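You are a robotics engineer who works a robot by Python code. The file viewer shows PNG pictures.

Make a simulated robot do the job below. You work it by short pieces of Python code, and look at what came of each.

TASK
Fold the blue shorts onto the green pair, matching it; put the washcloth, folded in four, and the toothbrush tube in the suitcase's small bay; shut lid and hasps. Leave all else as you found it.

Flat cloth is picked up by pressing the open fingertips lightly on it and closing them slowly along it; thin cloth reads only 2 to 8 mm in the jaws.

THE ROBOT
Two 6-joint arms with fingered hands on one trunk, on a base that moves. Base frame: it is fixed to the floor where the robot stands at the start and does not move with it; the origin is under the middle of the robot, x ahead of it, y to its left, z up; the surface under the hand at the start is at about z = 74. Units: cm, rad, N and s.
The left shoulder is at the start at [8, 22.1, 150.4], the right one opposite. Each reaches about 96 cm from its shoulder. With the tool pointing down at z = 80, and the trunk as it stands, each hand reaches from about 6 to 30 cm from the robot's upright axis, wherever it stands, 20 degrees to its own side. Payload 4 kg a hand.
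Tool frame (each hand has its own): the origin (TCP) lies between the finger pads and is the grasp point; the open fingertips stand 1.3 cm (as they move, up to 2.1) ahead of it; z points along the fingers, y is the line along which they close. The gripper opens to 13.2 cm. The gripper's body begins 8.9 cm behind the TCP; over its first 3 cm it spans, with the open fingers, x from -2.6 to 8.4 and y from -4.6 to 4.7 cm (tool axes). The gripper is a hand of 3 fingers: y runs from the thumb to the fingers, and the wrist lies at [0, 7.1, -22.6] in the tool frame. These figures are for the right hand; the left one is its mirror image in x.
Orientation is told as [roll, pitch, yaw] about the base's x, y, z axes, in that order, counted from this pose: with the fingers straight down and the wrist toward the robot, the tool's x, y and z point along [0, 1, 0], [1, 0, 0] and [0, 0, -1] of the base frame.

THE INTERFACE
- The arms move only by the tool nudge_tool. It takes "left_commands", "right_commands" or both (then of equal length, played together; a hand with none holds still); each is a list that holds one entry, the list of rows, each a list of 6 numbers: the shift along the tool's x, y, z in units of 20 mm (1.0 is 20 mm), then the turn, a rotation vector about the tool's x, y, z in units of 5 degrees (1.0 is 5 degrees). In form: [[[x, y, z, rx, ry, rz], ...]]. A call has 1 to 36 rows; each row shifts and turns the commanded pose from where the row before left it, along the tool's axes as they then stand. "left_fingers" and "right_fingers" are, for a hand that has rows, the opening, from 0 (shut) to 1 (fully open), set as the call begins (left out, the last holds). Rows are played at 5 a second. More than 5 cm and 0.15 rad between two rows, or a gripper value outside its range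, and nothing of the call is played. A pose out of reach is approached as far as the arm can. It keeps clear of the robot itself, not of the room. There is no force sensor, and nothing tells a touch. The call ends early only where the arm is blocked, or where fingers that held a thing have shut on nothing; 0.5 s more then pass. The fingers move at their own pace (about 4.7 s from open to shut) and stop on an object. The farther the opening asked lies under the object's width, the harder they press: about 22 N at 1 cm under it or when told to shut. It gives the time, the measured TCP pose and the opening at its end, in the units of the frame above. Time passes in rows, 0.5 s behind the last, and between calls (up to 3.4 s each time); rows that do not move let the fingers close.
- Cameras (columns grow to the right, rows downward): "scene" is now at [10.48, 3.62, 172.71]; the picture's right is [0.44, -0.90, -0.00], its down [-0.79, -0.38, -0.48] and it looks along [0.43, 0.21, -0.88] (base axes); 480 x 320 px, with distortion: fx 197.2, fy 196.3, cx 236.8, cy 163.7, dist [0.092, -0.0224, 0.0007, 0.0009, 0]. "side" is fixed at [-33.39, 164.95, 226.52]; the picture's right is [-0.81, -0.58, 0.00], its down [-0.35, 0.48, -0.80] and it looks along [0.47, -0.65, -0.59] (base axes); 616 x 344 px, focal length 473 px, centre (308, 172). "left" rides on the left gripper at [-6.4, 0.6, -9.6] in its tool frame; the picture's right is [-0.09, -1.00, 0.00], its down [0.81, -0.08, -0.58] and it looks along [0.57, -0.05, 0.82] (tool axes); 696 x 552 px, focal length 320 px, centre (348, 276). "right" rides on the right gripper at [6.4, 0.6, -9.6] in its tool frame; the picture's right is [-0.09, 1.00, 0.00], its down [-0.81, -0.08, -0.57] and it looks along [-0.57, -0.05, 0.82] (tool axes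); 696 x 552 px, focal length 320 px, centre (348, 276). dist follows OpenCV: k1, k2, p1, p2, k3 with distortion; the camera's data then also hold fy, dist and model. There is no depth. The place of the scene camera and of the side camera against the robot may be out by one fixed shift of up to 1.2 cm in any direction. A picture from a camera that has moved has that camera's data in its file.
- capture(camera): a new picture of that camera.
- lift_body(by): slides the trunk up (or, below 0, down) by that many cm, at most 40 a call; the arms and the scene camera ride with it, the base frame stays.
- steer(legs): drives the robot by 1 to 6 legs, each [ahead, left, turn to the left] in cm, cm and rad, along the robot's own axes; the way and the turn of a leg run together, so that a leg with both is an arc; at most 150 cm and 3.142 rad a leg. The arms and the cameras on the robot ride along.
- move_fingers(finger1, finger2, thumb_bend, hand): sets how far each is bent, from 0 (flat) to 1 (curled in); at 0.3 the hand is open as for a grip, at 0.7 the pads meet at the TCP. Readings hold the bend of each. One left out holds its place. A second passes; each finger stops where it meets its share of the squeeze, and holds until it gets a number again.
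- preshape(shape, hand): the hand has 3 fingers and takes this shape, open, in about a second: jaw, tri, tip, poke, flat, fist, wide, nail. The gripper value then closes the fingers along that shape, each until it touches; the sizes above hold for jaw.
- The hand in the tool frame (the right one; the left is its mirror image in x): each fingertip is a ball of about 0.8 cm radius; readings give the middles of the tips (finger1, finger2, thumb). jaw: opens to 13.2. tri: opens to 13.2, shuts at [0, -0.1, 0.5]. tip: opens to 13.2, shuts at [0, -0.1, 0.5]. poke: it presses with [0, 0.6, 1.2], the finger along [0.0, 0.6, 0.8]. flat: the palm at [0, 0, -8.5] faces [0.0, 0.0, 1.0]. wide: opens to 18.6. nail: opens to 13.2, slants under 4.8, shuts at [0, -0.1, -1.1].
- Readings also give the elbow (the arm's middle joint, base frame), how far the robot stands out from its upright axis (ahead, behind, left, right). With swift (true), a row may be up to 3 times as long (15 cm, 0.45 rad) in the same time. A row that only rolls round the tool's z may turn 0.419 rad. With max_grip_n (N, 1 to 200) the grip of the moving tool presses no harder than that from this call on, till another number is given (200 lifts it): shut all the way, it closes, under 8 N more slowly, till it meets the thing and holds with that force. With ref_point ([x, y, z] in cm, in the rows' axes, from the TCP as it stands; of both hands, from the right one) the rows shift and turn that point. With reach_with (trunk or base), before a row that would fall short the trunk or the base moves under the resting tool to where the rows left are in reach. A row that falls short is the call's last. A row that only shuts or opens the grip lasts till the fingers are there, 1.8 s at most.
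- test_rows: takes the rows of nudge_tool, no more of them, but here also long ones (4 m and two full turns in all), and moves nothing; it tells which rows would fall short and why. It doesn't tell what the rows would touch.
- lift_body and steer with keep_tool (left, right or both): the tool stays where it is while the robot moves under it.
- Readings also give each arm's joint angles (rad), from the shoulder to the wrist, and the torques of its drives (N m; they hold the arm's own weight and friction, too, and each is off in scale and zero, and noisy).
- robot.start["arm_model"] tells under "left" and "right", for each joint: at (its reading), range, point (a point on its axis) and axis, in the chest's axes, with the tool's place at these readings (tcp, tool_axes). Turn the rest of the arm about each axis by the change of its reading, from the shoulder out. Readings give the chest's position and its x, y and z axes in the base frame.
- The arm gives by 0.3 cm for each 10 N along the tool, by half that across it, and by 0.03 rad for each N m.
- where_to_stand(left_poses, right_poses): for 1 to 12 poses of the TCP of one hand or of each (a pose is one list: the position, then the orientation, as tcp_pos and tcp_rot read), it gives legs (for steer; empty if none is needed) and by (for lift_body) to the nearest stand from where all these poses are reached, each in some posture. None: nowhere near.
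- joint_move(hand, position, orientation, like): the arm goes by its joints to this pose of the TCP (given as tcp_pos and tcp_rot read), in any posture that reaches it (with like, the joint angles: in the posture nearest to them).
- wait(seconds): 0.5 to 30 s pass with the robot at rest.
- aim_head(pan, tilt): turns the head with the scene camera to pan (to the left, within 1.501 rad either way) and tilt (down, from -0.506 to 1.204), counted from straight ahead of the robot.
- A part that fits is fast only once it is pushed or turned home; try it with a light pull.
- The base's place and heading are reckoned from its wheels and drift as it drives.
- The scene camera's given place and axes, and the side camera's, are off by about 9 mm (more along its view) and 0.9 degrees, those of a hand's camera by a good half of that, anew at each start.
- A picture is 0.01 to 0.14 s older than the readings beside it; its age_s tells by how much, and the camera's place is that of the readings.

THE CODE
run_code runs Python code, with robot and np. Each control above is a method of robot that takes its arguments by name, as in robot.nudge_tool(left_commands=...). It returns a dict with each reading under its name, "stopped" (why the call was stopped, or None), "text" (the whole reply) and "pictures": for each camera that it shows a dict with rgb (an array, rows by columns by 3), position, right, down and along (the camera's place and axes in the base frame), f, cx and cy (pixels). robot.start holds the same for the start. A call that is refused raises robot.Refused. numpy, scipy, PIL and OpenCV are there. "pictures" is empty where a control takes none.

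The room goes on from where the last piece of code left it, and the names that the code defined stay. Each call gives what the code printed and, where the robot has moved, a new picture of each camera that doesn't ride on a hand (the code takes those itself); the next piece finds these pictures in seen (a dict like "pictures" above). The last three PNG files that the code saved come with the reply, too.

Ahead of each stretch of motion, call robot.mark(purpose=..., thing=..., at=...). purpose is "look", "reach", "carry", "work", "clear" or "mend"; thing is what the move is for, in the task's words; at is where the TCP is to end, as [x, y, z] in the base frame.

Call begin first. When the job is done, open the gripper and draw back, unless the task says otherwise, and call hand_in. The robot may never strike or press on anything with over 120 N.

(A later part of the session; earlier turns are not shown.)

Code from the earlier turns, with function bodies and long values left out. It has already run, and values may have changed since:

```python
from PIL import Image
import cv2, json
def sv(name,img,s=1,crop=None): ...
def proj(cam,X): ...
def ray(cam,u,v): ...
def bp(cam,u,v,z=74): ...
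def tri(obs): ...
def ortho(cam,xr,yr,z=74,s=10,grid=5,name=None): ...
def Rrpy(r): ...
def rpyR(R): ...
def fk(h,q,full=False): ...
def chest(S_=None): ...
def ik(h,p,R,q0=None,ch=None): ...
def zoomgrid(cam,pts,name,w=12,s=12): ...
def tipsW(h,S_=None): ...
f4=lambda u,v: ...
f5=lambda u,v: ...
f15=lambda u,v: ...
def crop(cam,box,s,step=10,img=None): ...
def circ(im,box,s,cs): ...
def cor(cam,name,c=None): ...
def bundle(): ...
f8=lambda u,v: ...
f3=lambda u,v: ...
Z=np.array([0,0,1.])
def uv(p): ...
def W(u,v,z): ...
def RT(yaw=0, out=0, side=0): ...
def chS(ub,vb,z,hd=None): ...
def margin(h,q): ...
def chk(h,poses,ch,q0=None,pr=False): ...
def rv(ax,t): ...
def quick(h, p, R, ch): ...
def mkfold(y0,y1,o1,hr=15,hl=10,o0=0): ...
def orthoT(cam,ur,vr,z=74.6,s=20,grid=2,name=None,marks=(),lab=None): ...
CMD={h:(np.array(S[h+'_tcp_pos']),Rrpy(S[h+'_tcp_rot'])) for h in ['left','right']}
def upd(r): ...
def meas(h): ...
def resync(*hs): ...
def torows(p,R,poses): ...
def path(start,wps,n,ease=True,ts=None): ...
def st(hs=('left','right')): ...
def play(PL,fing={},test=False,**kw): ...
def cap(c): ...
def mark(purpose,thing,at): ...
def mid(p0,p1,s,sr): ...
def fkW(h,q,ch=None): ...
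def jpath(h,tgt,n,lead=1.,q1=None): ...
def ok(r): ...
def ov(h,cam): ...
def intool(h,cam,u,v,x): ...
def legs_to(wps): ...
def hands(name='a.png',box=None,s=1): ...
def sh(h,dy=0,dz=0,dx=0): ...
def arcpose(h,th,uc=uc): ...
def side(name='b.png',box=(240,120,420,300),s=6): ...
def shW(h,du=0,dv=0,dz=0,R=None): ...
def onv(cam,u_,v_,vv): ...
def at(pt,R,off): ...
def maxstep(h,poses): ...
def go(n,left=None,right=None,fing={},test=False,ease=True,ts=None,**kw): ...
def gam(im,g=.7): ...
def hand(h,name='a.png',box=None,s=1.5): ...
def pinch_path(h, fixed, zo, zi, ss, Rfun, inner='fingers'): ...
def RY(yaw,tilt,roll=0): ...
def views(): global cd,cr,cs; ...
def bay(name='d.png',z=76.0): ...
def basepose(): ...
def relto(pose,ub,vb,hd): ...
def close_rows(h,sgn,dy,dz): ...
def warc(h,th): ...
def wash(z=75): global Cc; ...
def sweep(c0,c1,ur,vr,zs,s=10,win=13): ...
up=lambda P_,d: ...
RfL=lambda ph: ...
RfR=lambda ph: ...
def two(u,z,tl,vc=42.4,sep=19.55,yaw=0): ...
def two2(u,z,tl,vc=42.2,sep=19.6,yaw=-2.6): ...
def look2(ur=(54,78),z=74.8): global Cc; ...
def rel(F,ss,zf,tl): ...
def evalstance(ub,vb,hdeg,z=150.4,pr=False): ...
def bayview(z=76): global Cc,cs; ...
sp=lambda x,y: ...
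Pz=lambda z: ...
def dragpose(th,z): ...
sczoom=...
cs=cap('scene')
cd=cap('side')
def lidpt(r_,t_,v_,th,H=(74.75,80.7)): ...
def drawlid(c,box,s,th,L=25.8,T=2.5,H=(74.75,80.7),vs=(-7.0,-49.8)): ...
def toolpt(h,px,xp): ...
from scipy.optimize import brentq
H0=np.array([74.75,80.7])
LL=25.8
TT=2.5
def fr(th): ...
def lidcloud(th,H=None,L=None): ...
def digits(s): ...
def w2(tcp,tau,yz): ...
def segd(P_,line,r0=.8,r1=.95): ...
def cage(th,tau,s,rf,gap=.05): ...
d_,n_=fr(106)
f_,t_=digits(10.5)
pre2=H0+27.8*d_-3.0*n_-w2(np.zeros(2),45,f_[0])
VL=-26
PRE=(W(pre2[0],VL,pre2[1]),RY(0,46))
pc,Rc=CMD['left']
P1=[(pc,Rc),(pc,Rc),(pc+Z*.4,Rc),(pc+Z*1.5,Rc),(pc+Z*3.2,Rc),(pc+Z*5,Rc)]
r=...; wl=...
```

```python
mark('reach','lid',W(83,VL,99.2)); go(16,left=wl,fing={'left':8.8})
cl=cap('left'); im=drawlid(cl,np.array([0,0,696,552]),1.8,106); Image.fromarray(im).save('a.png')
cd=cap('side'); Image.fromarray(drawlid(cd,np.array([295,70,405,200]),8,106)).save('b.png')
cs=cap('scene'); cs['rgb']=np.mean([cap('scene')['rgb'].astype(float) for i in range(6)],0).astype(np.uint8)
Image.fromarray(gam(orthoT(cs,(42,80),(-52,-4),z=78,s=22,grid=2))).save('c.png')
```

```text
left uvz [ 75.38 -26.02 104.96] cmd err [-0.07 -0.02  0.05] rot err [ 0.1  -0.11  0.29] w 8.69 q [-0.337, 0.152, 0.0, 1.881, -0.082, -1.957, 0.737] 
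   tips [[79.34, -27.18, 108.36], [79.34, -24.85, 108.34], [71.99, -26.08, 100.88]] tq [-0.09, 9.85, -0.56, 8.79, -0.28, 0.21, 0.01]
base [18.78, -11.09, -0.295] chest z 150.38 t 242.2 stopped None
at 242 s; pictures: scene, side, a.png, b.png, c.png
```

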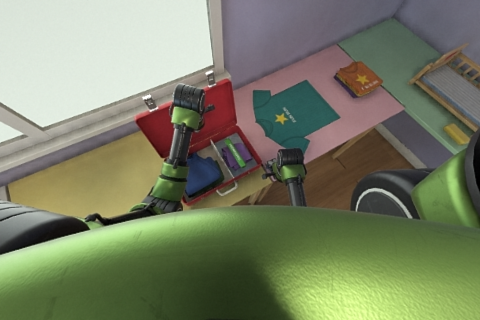

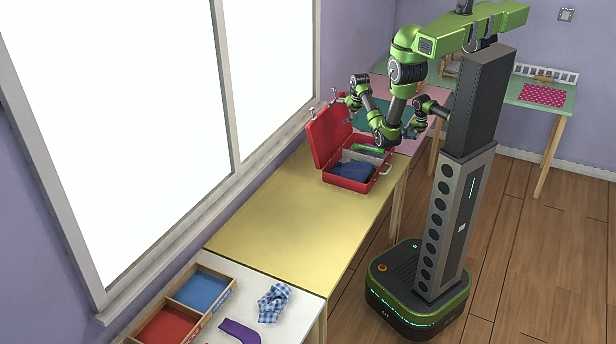

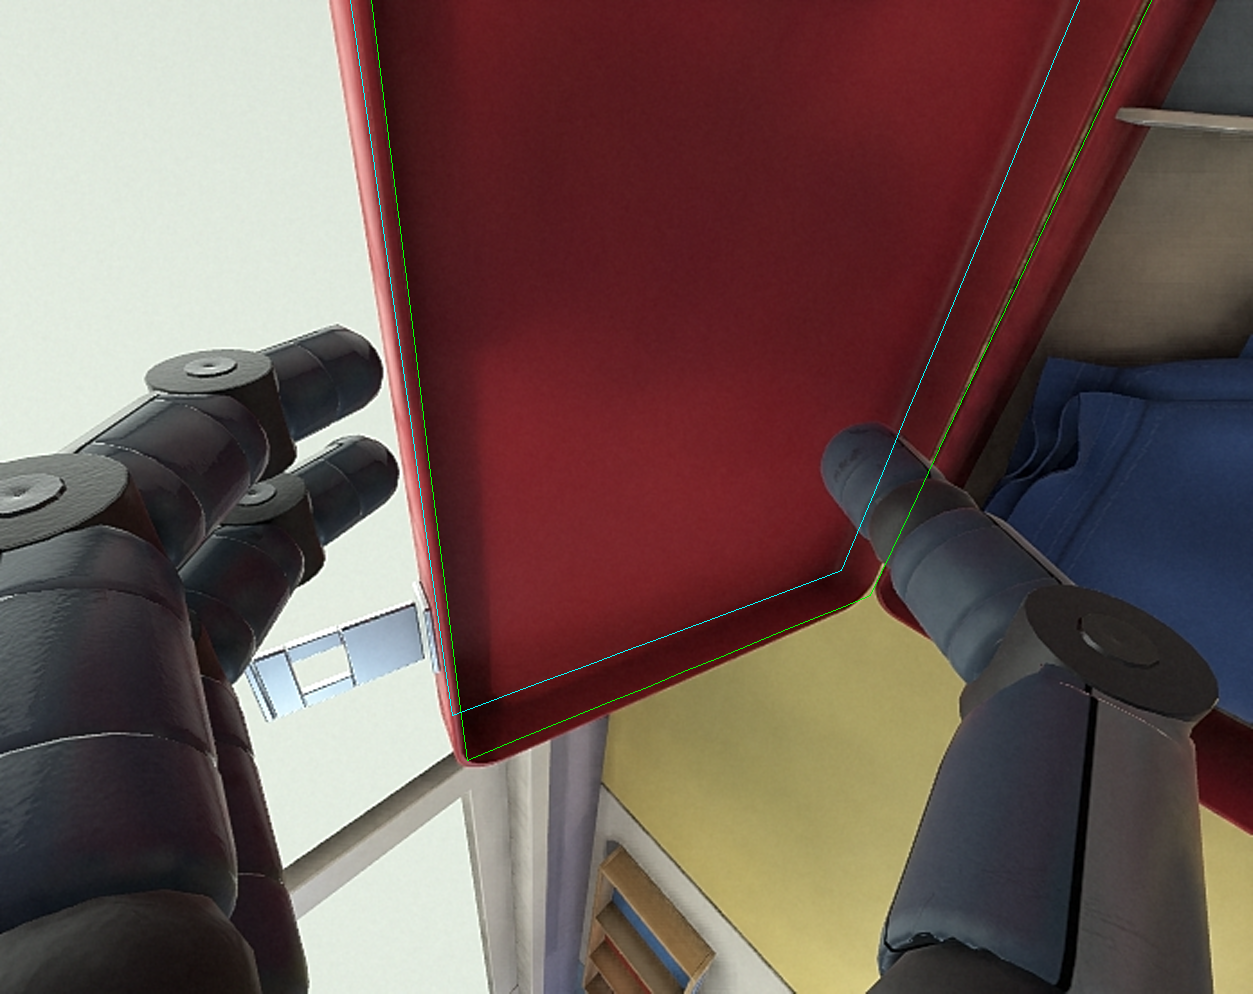

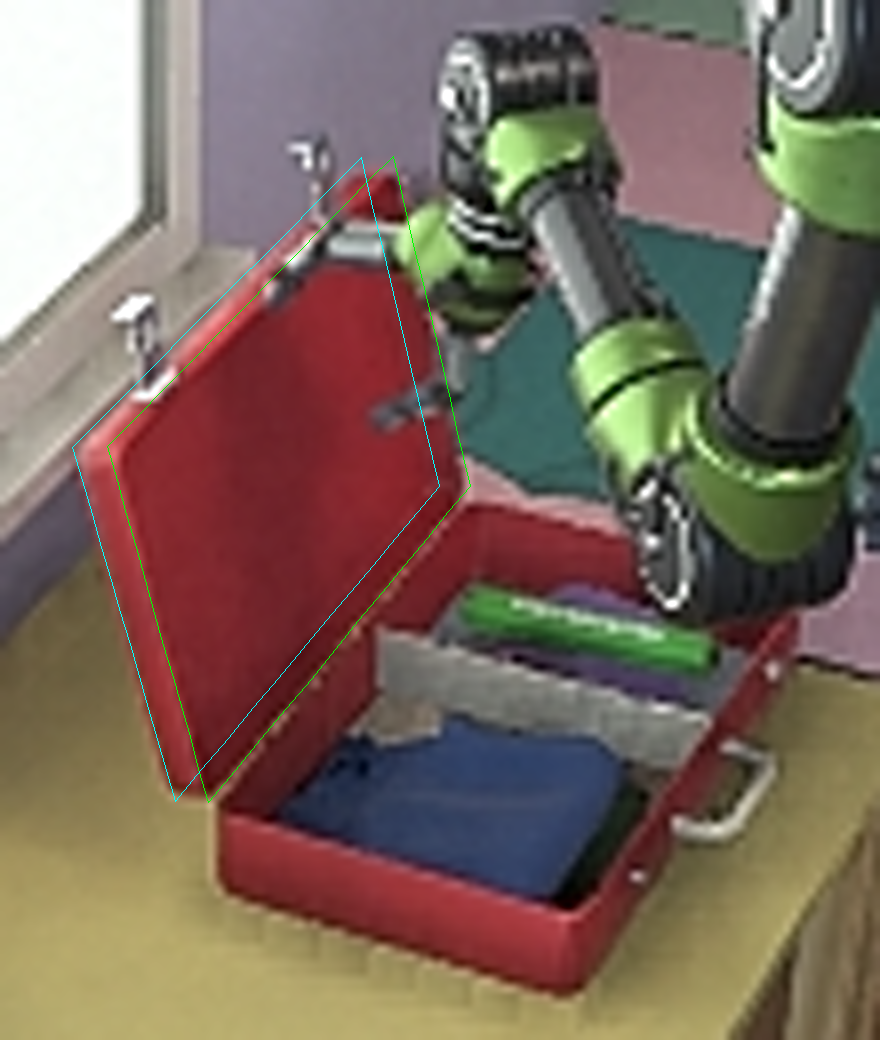

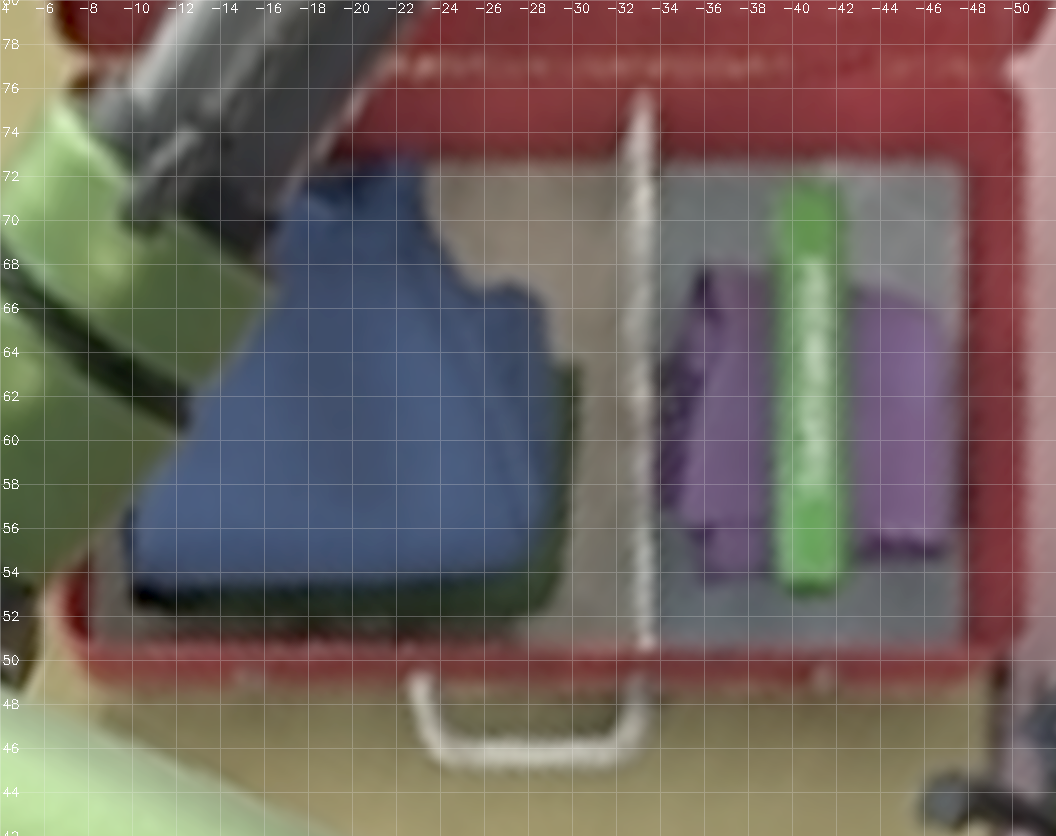

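```python
LL=26.2; H0=np.array([74.8,80.7])
def P2(T_,tau): return (W(T_[0],VL,T_[1]),RY(0,tau))
ff=lambda r_,t_,tau:H0+r_*d_+t_*n_-w2(np.zeros(2),tau,f_[0])
hk,i=cage(106,45,10.5,24.9,gap=.2); print(hk,i)
wl=[P2(ff(27.9,2.0,45),45),P2(ff(27.0,5.2,45),45),P2(hk,45)]
PLf=path(CMD['left'],wl,9)
w2_=[]
for th,tau in [(102,45.5),(97,46),(91,47)]:
    T_,i=cage(th,tau,10.5,24.6,gap=0); print(th,T_.round(2),i); w2_.append(P2(T_,tau))
PL2=path(PLf[-1],w2_,7)
for p,R in PLf:
    T_=uv(p)[[0,2]]; C=lidcloud(106); print(T_,round(segd(C,w2(T_,45,f_)),2),round(segd(C,w2(T_,45,t_)),2))
r=play({'left':PLf+PL2},test=True)
```

```text
[83.39 99.62] {'tf': 6.05, 'thumbgap': np.float64(0.5), 'rest': 104.0, 'thumb_r': np.float64(15.8), 'thumb': array([79.97, 95.63])}
102 [ 81.41 100.2 ] {'tf': 5.67, 'thumbgap': np.float64(1.43), 'rest': 96.75, 'thumb_r': np.float64(15.8), 'thumb': array([78.01, 96.18])}
97 [ 78.86 101.08] {'tf': 5.13, 'thumbgap': np.float64(2.64), 'rest': 87.5, 'thumb_r': np.float64(16.3), 'thumb': array([75.5 , 97.02])}
91 [ 75.94 101.73] {'tf': 4.67, 'thumbgap': np.float64(3.79), 'rest': 78.0, 'thumb_r': np.float64(16.9), 'thumb': array([72.65, 97.62])}
[ 75.99 104.85] 2.22 9
[ 76.84 104.7 ] 1.63 8.2
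[ 78.11 104.39] 1.06 6.89
[ 79.72 103.85] 0.96 5.19
[ 81.57 103.12] 1.23 3.22
[ 83.03 102.15] 1.75 1.55
[ 83.3  101.12] 1.26 1.0
[ 83.38 100.24] 0.65 0.68
[83.39 99.62] 0.2 0.5
every row is in reach
left fingertips at the last pose, as now bent (base frame): [[82.7, -16.4, 105.3], [82.4, -14.0, 105.3], [75.4, -16.1, 97.6]]
at 242 s; pictures: scene, side
```

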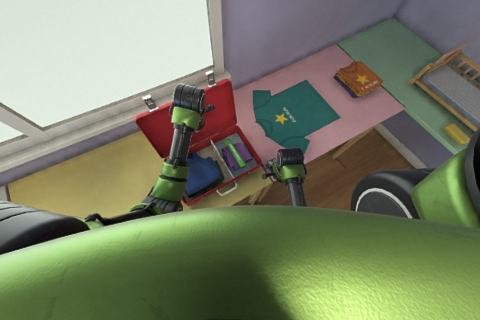

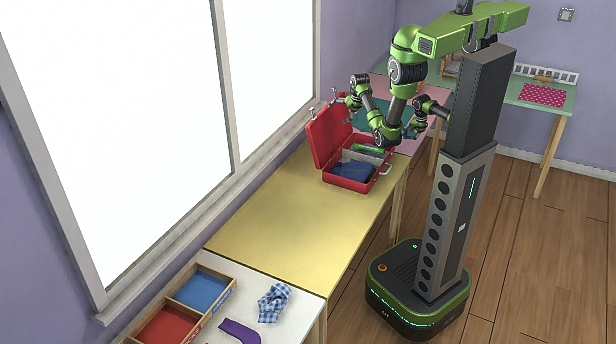

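```python
mark('work','lid',PL2[-1][0]); play({'left':PLf+PL2})
def lidlook(th):
    global cl,cd
    cl=cap('left'); Image.fromarray(drawlid(cl,np.array([0,0,696,552]),1.6,th,L=LL,H=H0)).save('a.png')
    cd=cap('side'); Image.fromarray(drawlid(cd,np.array([295,70,425,200]),7,th,L=LL,H=H0)).save('b.png')
lidlook(91)
```

```text
left uvz [ 75.91 -26.09 101.84] cmd err [-0.03 -0.09  0.11] rot err [0.19 0.04 0.19] w 8.86 q [-0.335, 0.131, 0.0, 1.808, -0.093, -1.85, 0.738] 
   tips [[79.91, -27.31, 105.22], [79.83, -24.85, 105.2], [72.58, -26.12, 97.71]] tq [-0.75, 8.19, -0.28, 9.09, -0.15, 0.04, 0.07]
base [18.78, -11.09, -0.295] chest z 150.38 t 245.8 stopped None
at 246 s; pictures: scene, side, a.png, b.png
```

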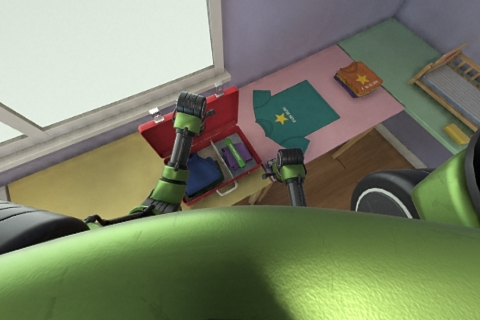

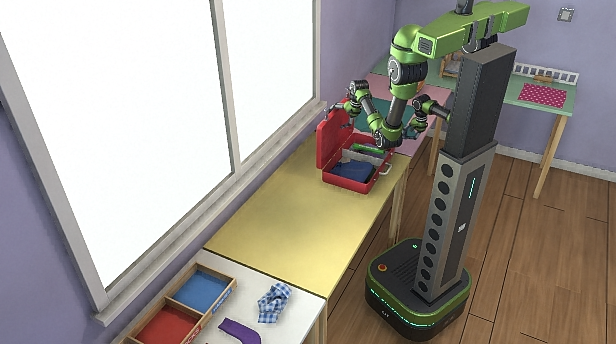

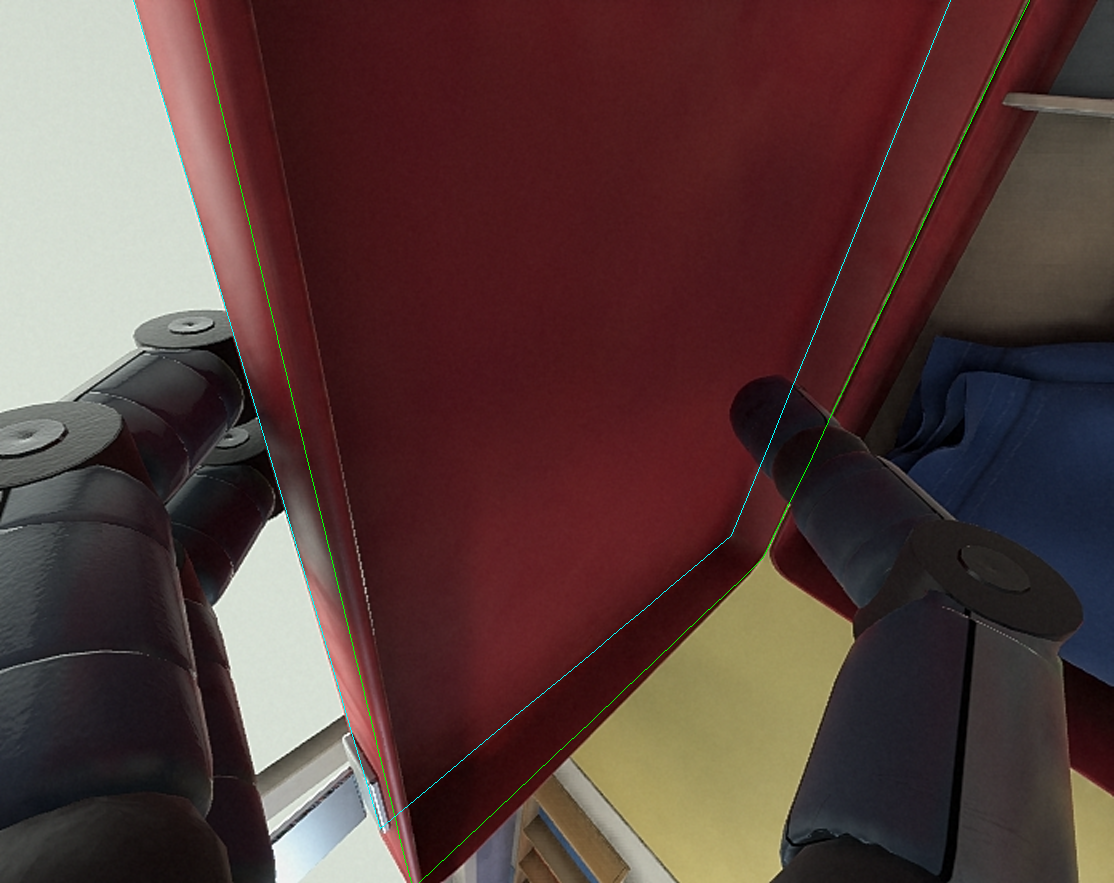

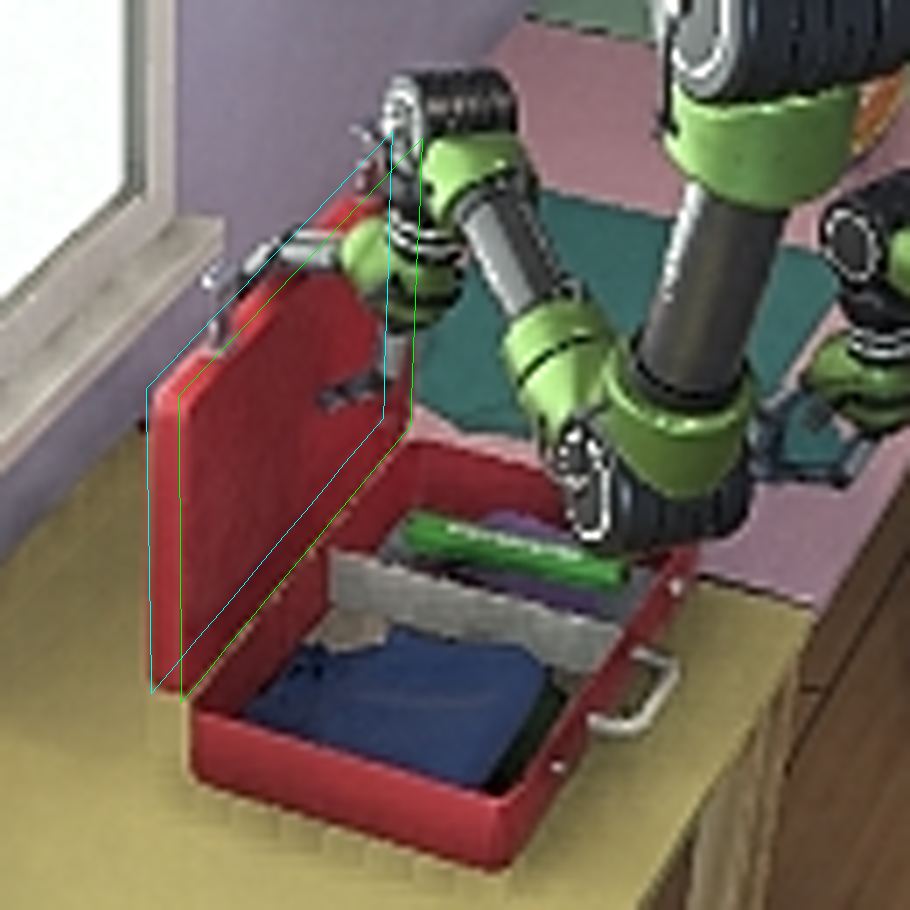

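```python
o=uv(cl['position']); print(o)
def onv(px,v_):
    d=uv(ray(cl,px[0]/1.6,px[1]/1.6)); return o+d*(v_-o[1])/d[1]
for px in [(440,868),(560,765),(680,655),(762,570)]: print('side rim',onv(px,-7.0),onv(px,-7.3))
for nm,pp in [('inner rim',[(258,10),(320,340),(375,640)]),('silh',[(137,5),(228,315),(300,550)])]:
    for px in pp:
        d=uv(ray(cl,px[0]/1.6,px[1]/1.6)); print(nm,'slope dz/du %.3f'%(d[2]/d[0]),' z at u=74,74.5,75,77,77.5:',[round(o[2]+d[2]/d[0]*(u_-o[0]),2) for u_ in (74,74.5,75,77,77.5)])
for px in [(1015,30),(930,205),(850,380)]:
    d=uv(ray(cl,px[0]/1.6,px[1]/1.6)); print('hinge gap u at z=80.7',o[0]+d[0]/d[2]*(80.7-o[2]))
```

```text
[ 68.87 -32.01 108.6 ]
side rim [ 75.09  -7.   105.79] [ 75.02  -7.3  105.82]
side rim [74.64 -7.   99.83] [74.57 -7.3  99.94]
side rim [74.25 -7.   91.12] [74.19 -7.3  91.33]
side rim [74.28 -7.   81.84] [74.21 -7.3  82.16]
inner rim slope dz/du -0.346  z at u=74,74.5,75,77,77.5: [np.float64(106.82), np.float64(106.65), np.float64(106.47), np.float64(105.78), np.float64(105.61)]
inner rim slope dz/du -0.344  z at u=74,74.5,75,77,77.5: [np.float64(106.83), np.float64(106.66), np.float64(106.49), np.float64(105.8), np.float64(105.63)]
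inner rim slope dz/du -0.336  z at u=74,74.5,75,77,77.5: [np.float64(106.88), np.float64(106.71), np.float64(106.54), np.float64(105.87), np.float64(105.7)]
silh slope dz/du -0.198  z at u=74,74.5,75,77,77.5: [np.float64(107.58), np.float64(107.48), np.float64(107.38), np.float64(106.99), np.float64(106.89)]
silh slope dz/du -0.197  z at u=74,74.5,75,77,77.5: [np.float64(107.59), np.float64(107.49), np.float64(107.39), np.float64(106.99), np.float64(106.89)]
silh slope dz/du -0.202  z at u=74,74.5,75,77,77.5: [np.float64(107.56), np.float64(107.46), np.float64(107.36), np.float64(106.95), np.float64(106.85)]
hinge gap u at z=80.7 74.76356727311602
hinge gap u at z=80.7 74.81901825597593
hinge gap u at z=80.7 74.68224439480473
at 246 s; pictures: none, as the robot has not moved
```

```python
LL=26.35; H0=np.array([74.7,80.7])
wl=[]
for th,tau,s,rf in [(84,48,8,24.6),(76,48,6.5,24.6),(66,48,6.5,24.6),(56,48,6.5,24.6),(46,48,6.5,24.2),(36,48,6.5,23.2),(26,48,6.5,22.1),(18,48,6.5,21.3),(12,48,6.5,20.7)]:
    T_,i=cage(th,tau,s,rf); print(th,T_.round(2),i); wl.append(P2(T_,tau))
r=go(26,left=wl,test=True)
if ok(r):
    mark('work','lid',wl[-1][0]); go(26,left=wl,fing={'left':4.8}); lidlook(10); cr=hand('right','c.png',s=1.4)
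```

```text
84 [ 73.25 102.98] {'tf': 4.21, 'thumbgap': np.float64(3.16), 'rest': 74.5, 'thumb_r': np.float64(19.3), 'thumb': array([70.88, 99.74])}
76 [ 69.88 103.42] {'tf': 3.81, 'thumbgap': np.float64(3.0), 'rest': 67.75, 'thumb_r': np.float64(21.1), 'thumb': array([ 68.01, 100.74])}
66 [ 65.37 102.55] {'tf': 3.54, 'thumbgap': np.float64(3.64), 'rest': 56.0, 'thumb_r': np.float64(22.1), 'thumb': array([63.49, 99.86])}
56 [ 61.16 100.9 ] {'tf': 3.35, 'thumbgap': np.float64(3.24), 'rest': 47.75, 'thumb_r': np.float64(23.1), 'thumb': array([59.28, 98.22])}
46 [57.74 98.37] {'tf': 3.35, 'thumbgap': np.float64(2.91), 'rest': 39.0, 'thumb_r': np.float64(23.9), 'thumb': array([55.86, 95.68])}
36 [55.34 94.98] {'tf': 3.35, 'thumbgap': np.float64(2.67), 'rest': 30.0, 'thumb_r': np.float64(24.0), 'thumb': array([53.46, 92.3 ])}
26 [53.74 91.33] {'tf': 3.35, 'thumbgap': np.float64(2.17), 'rest': 21.25, 'thumb_r': np.float64(24.0), 'thumb': array([51.87, 88.65])}
18 [52.92 88.4 ] {'tf': 3.35, 'thumbgap': np.float64(1.53), 'rest': 14.5, 'thumb_r': np.float64(24.1), 'thumb': array([51.04, 85.72])}
12 [52.59 86.21] {'tf': 3.35, 'thumbgap': np.float64(0.95), 'rest': 9.75, 'thumb_r': np.float64(24.1), 'thumb': array([50.71, 83.53])}
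every row is in reach
left fingertips at the last pose, as now bent (base frame): [[59.6, -19.5, 89.7], [59.2, -17.1, 89.7], [52.3, -19.2, 82.1]]
left uvz [ 52.5  -26.06  86.27] cmd err [-0.09 -0.06  0.06] rot err [0.27 0.02 0.22] w 4.86 q [-0.918, -0.208, 0.0, 1.707, -0.138, -1.473, 1.363] 
   tips [[55.0, -27.23, 88.38], [54.96, -24.93, 88.28], [50.48, -26.05, 83.44]] tq [0.95, 4.54, -0.78, 9.65, -0.69, 0.25, 0.01]
base [18.78, -11.09, -0.295] chest z 150.38 t 251.4 stopped None
at 251 s; pictures: scene, side, a.png, b.png, c.png
```

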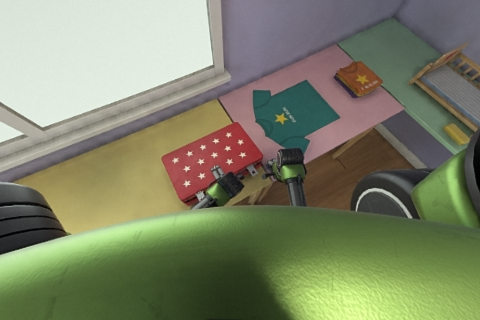

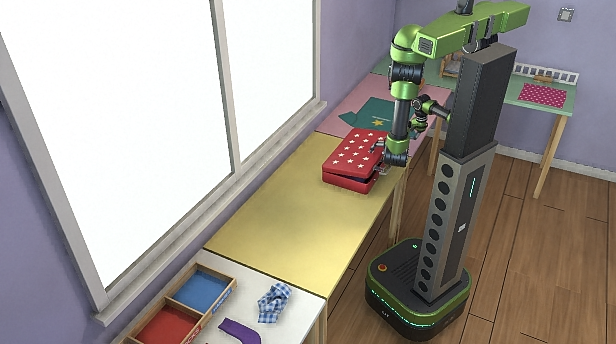

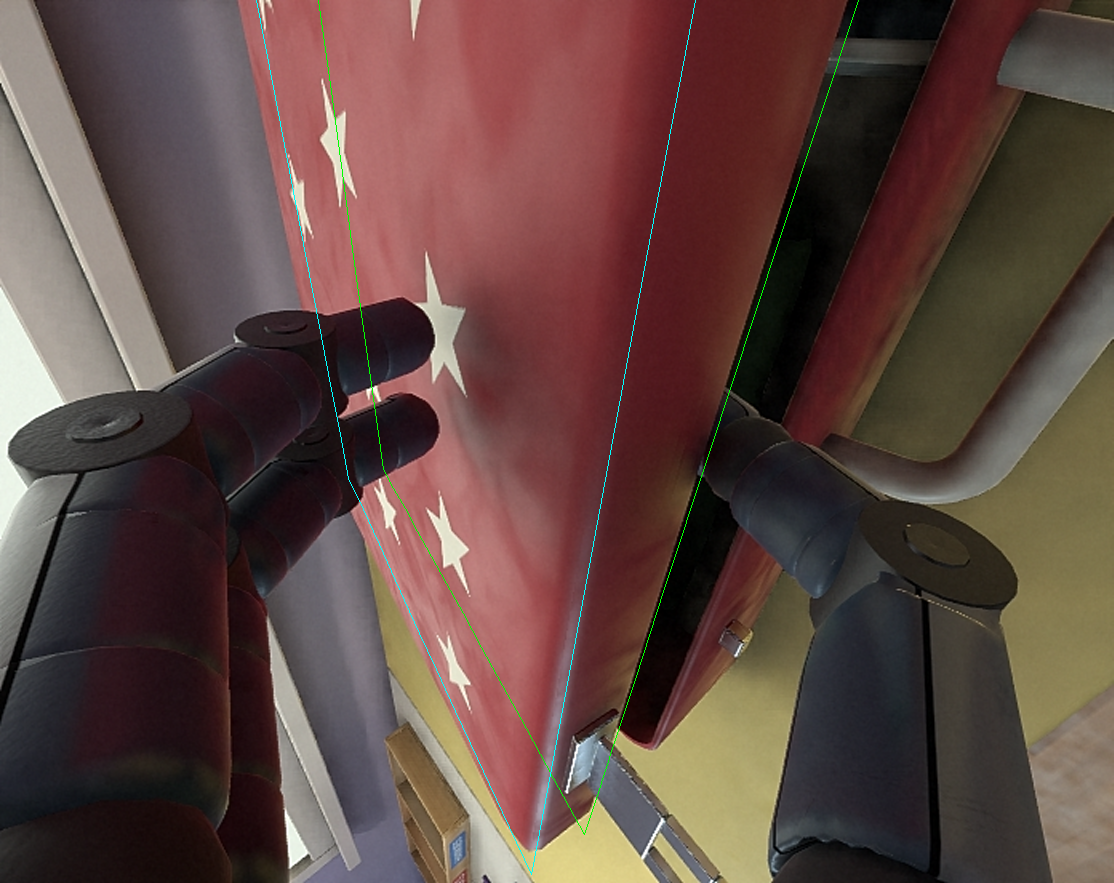

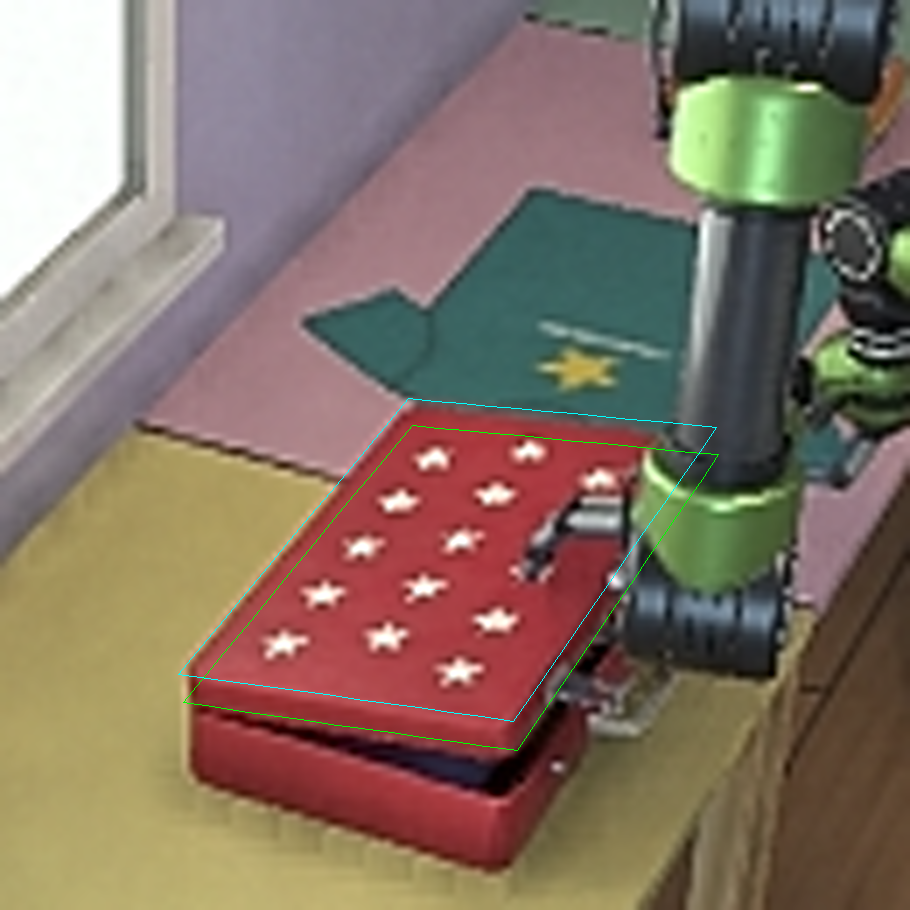

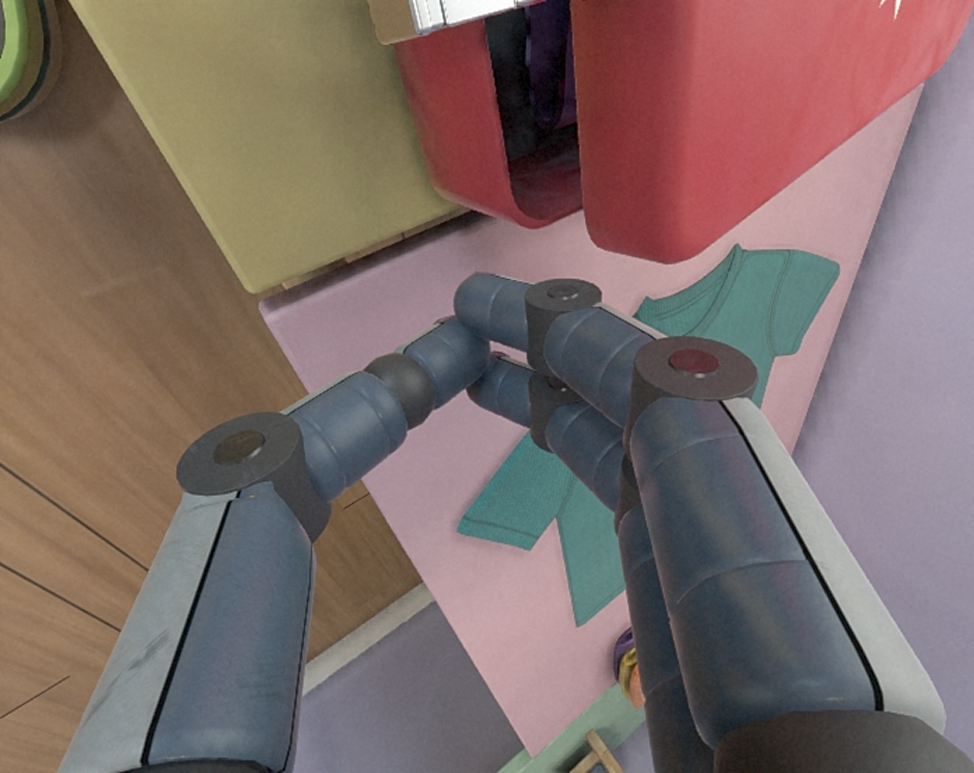

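```python
off=uv(CMD['left'][0])-uv(tipsW('left'))[2]; print(off)
tp=[(49.9,82.4),(49.1,81.8),(48.3,81.65),(47.6,81.25),(46.7,81.1),(45.7,81.6)]
wl=[(W(u_+off[0],VL,z_+off[2]),RY(0,48)) for u_,z_ in tp]
r=go(12,left=wl,test=True)
if ok(r):
    go(12,left=wl); lidlook(0); cr=hand('right','c.png',s=1.4)
```

```text
[2.1  0.05 2.77]
every row is in reach
left fingertips at the last pose, as now bent (base frame): [[53.4, -20.3, 86.5], [53.1, -17.9, 86.5], [48.8, -19.7, 81.6]]
left uvz [ 47.7  -26.03  84.46] cmd err [-0.1  -0.03  0.09] rot err [0.25 0.14 0.22] w 4.78 q [-1.079, -0.218, 0.0, 1.662, -0.14, -1.44, 1.529] 
   tips [[50.21, -27.2, 86.56], [50.17, -24.9, 86.47], [45.71, -26.01, 81.78]] tq [-1.04, 3.59, -0.06, 8.72, -0.38, 0.0, 0.05]
base [18.78, -11.09, -0.295] chest z 150.38 t 254.2 stopped None
at 254 s; pictures: scene, side, a.png, b.png, c.png
```

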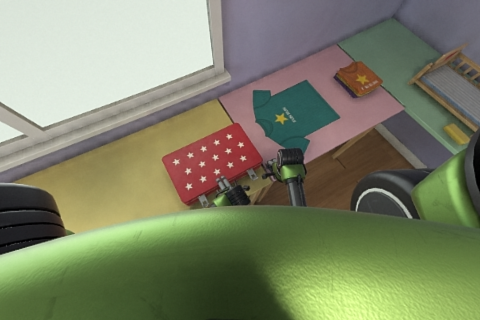

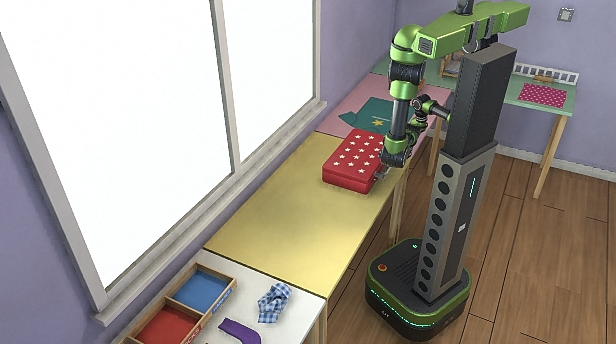

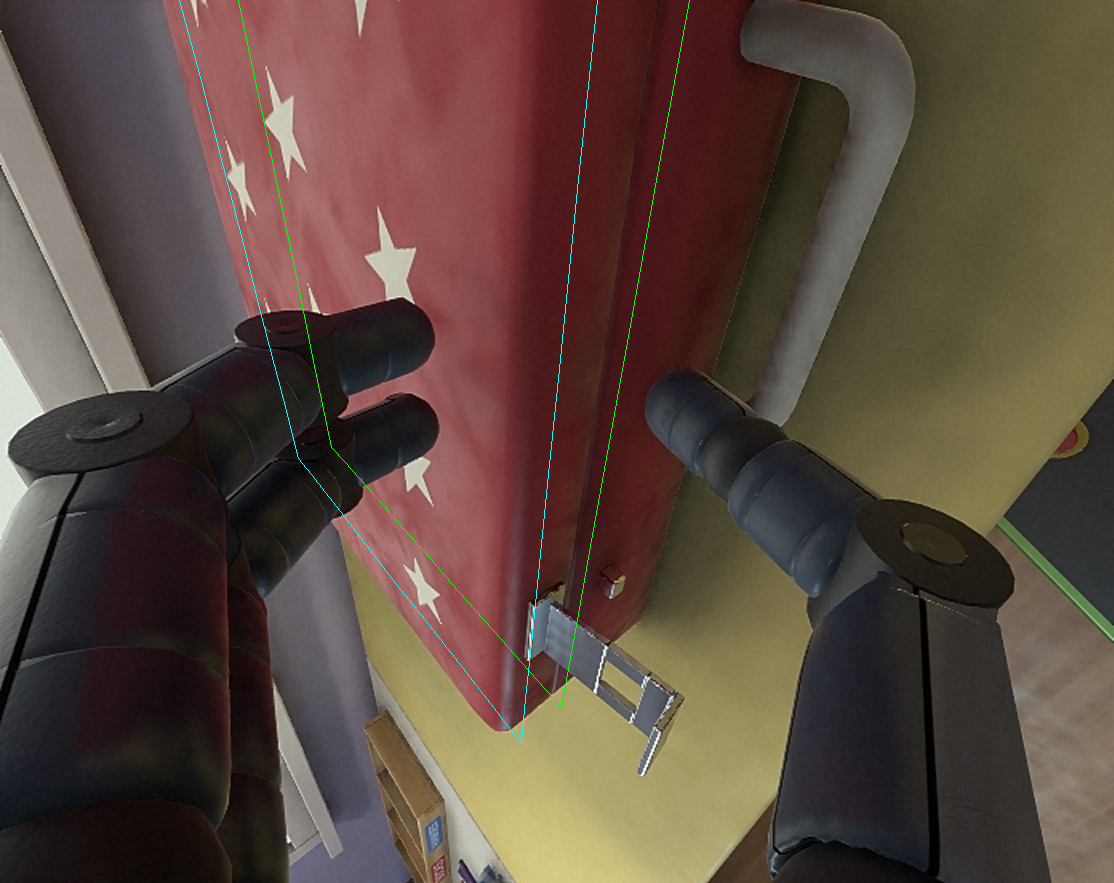

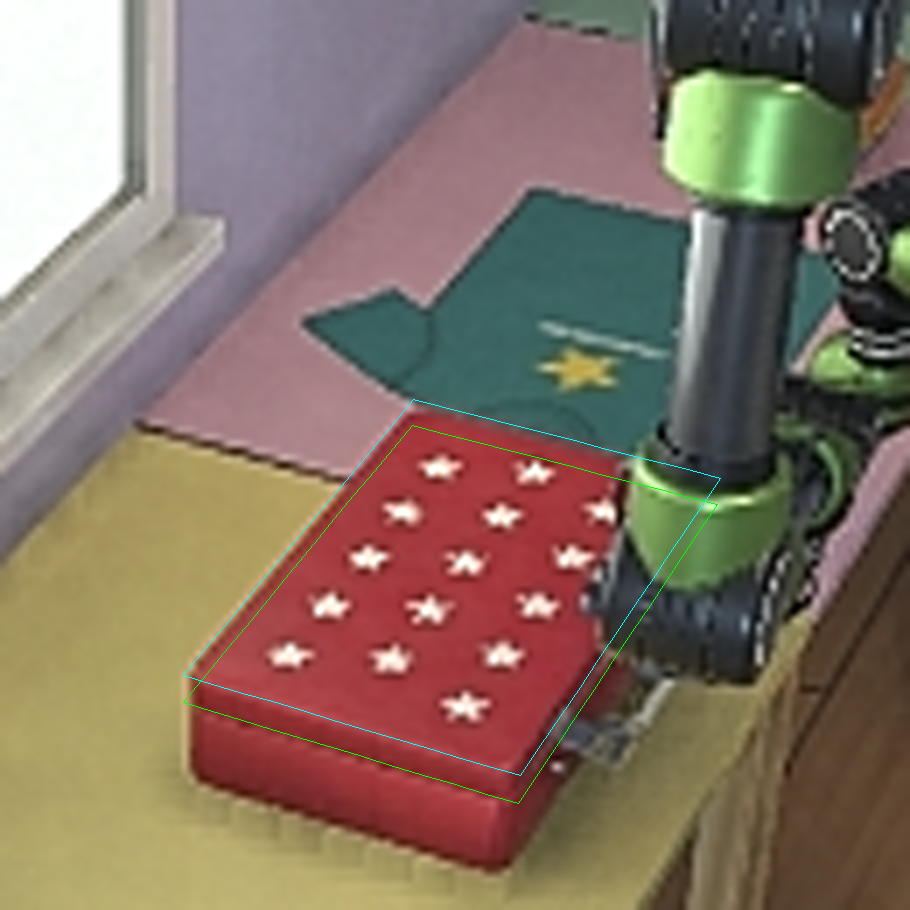

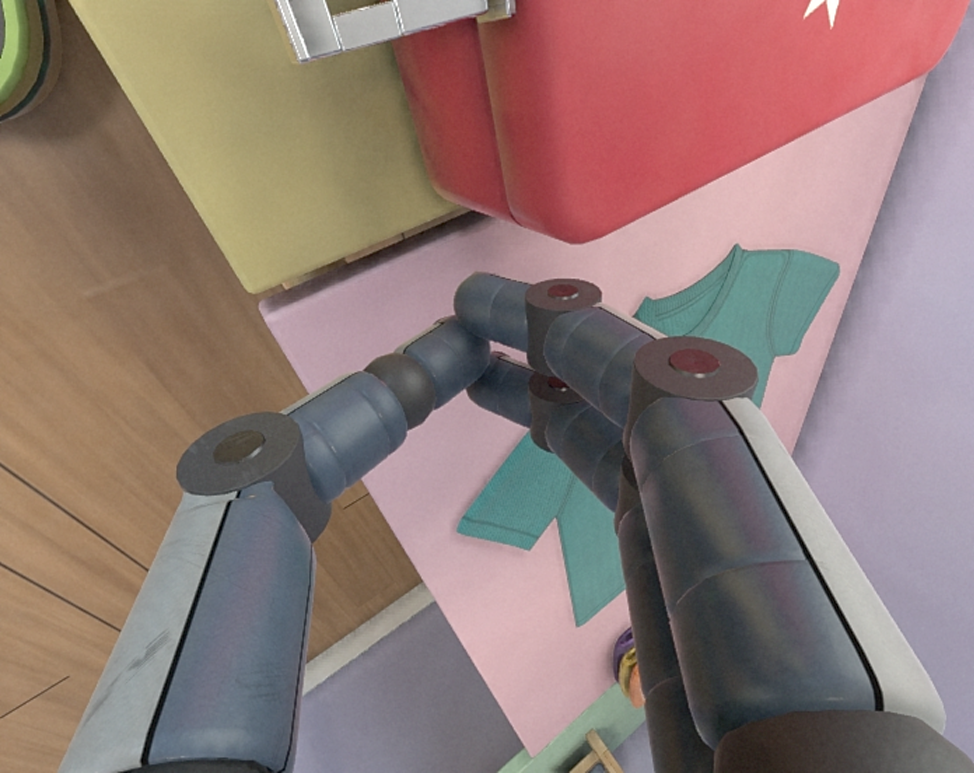

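```python
clH0=cap('left'); crH0=cap('right')
a_=cv2.resize(np.ascontiguousarray(clH0['rgb'][335:505,305:455]),None,fx=6,fy=6,interpolation=cv2.INTER_CUBIC)
Image.fromarray(gam(a_,.8)).save('c.png')
wl=[(W(46.5,-23,87.3),RY(0,44)),(W(45.8,-15.4,87),RY(0,38))]
wr=[(W(45.6,-41.5,87),RY(0,36))]
r=go(10,left=wl,right=wr,test=True)
if ok(r):
    mark('reach','hasps',wl[-1][0]); go(10,left=wl,right=wr,fing={'left':0})
    Cc=hands(); clH1=Cc['left']; crH1=Cc['right']
    a_=cv2.resize(np.ascontiguousarray(clH1['rgb'][60:330,270:520]),None,fx=3,fy=3,interpolation=cv2.INTER_CUBIC)
    b_=cv2.resize(np.ascontiguousarray(crH1['rgb'][60:330,176:426]),None,fx=3,fy=3,interpolation=cv2.INTER_CUBIC)
    Image.fromarray(gam(np.hstack([a_,b_]),.8)).save('b.png')
```

```text
every row is in reach
left fingertips at the last pose, as now bent (base frame): [[50.4, -10.0, 88.7], [50.0, -7.6, 88.7], [45.1, -9.5, 84.7]]
right fingertips at the last pose, as now bent (base frame): [[51.1, -33.9, 86.7], [51.4, -36.2, 86.7], [50.4, -35.2, 86.3]]
left uvz [ 45.71 -15.35  87.11] cmd err [-0.09  0.05  0.11] rot err [ 0.18  0.04 -0.05] w 0.0 q [-0.951, -0.515, 0.0, 2.002, 0.033, -1.497, 1.375] 
   tips [[46.34, -16.52, 86.93], [46.29, -14.18, 86.99], [45.58, -15.33, 86.59]] tq [-0.45, -0.4, -0.4, 8.51, -0.14, 0.07, -0.08]
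right uvz [ 45.54 -41.62  86.9 ] cmd err [-0.06 -0.12 -0.1 ] rot err [ 0.33 -0.05  0.16] w 0.0 q [-0.232, -0.4, 0.0, 1.934, -0.009, -1.6, -0.199] 
   tips [[46.11, -40.5, 86.68], [46.09, -42.95, 86.76], [45.17, -41.58, 86.21]] tq [-0.15, 2.71, 0.23, 7.11, 0.03, 0.09, -0.12]
base [18.78, -11.09, -0.295] chest z 150.38 t 257.4 stopped None
at 257 s; pictures: scene, side, c.png, a.png, b.png
```

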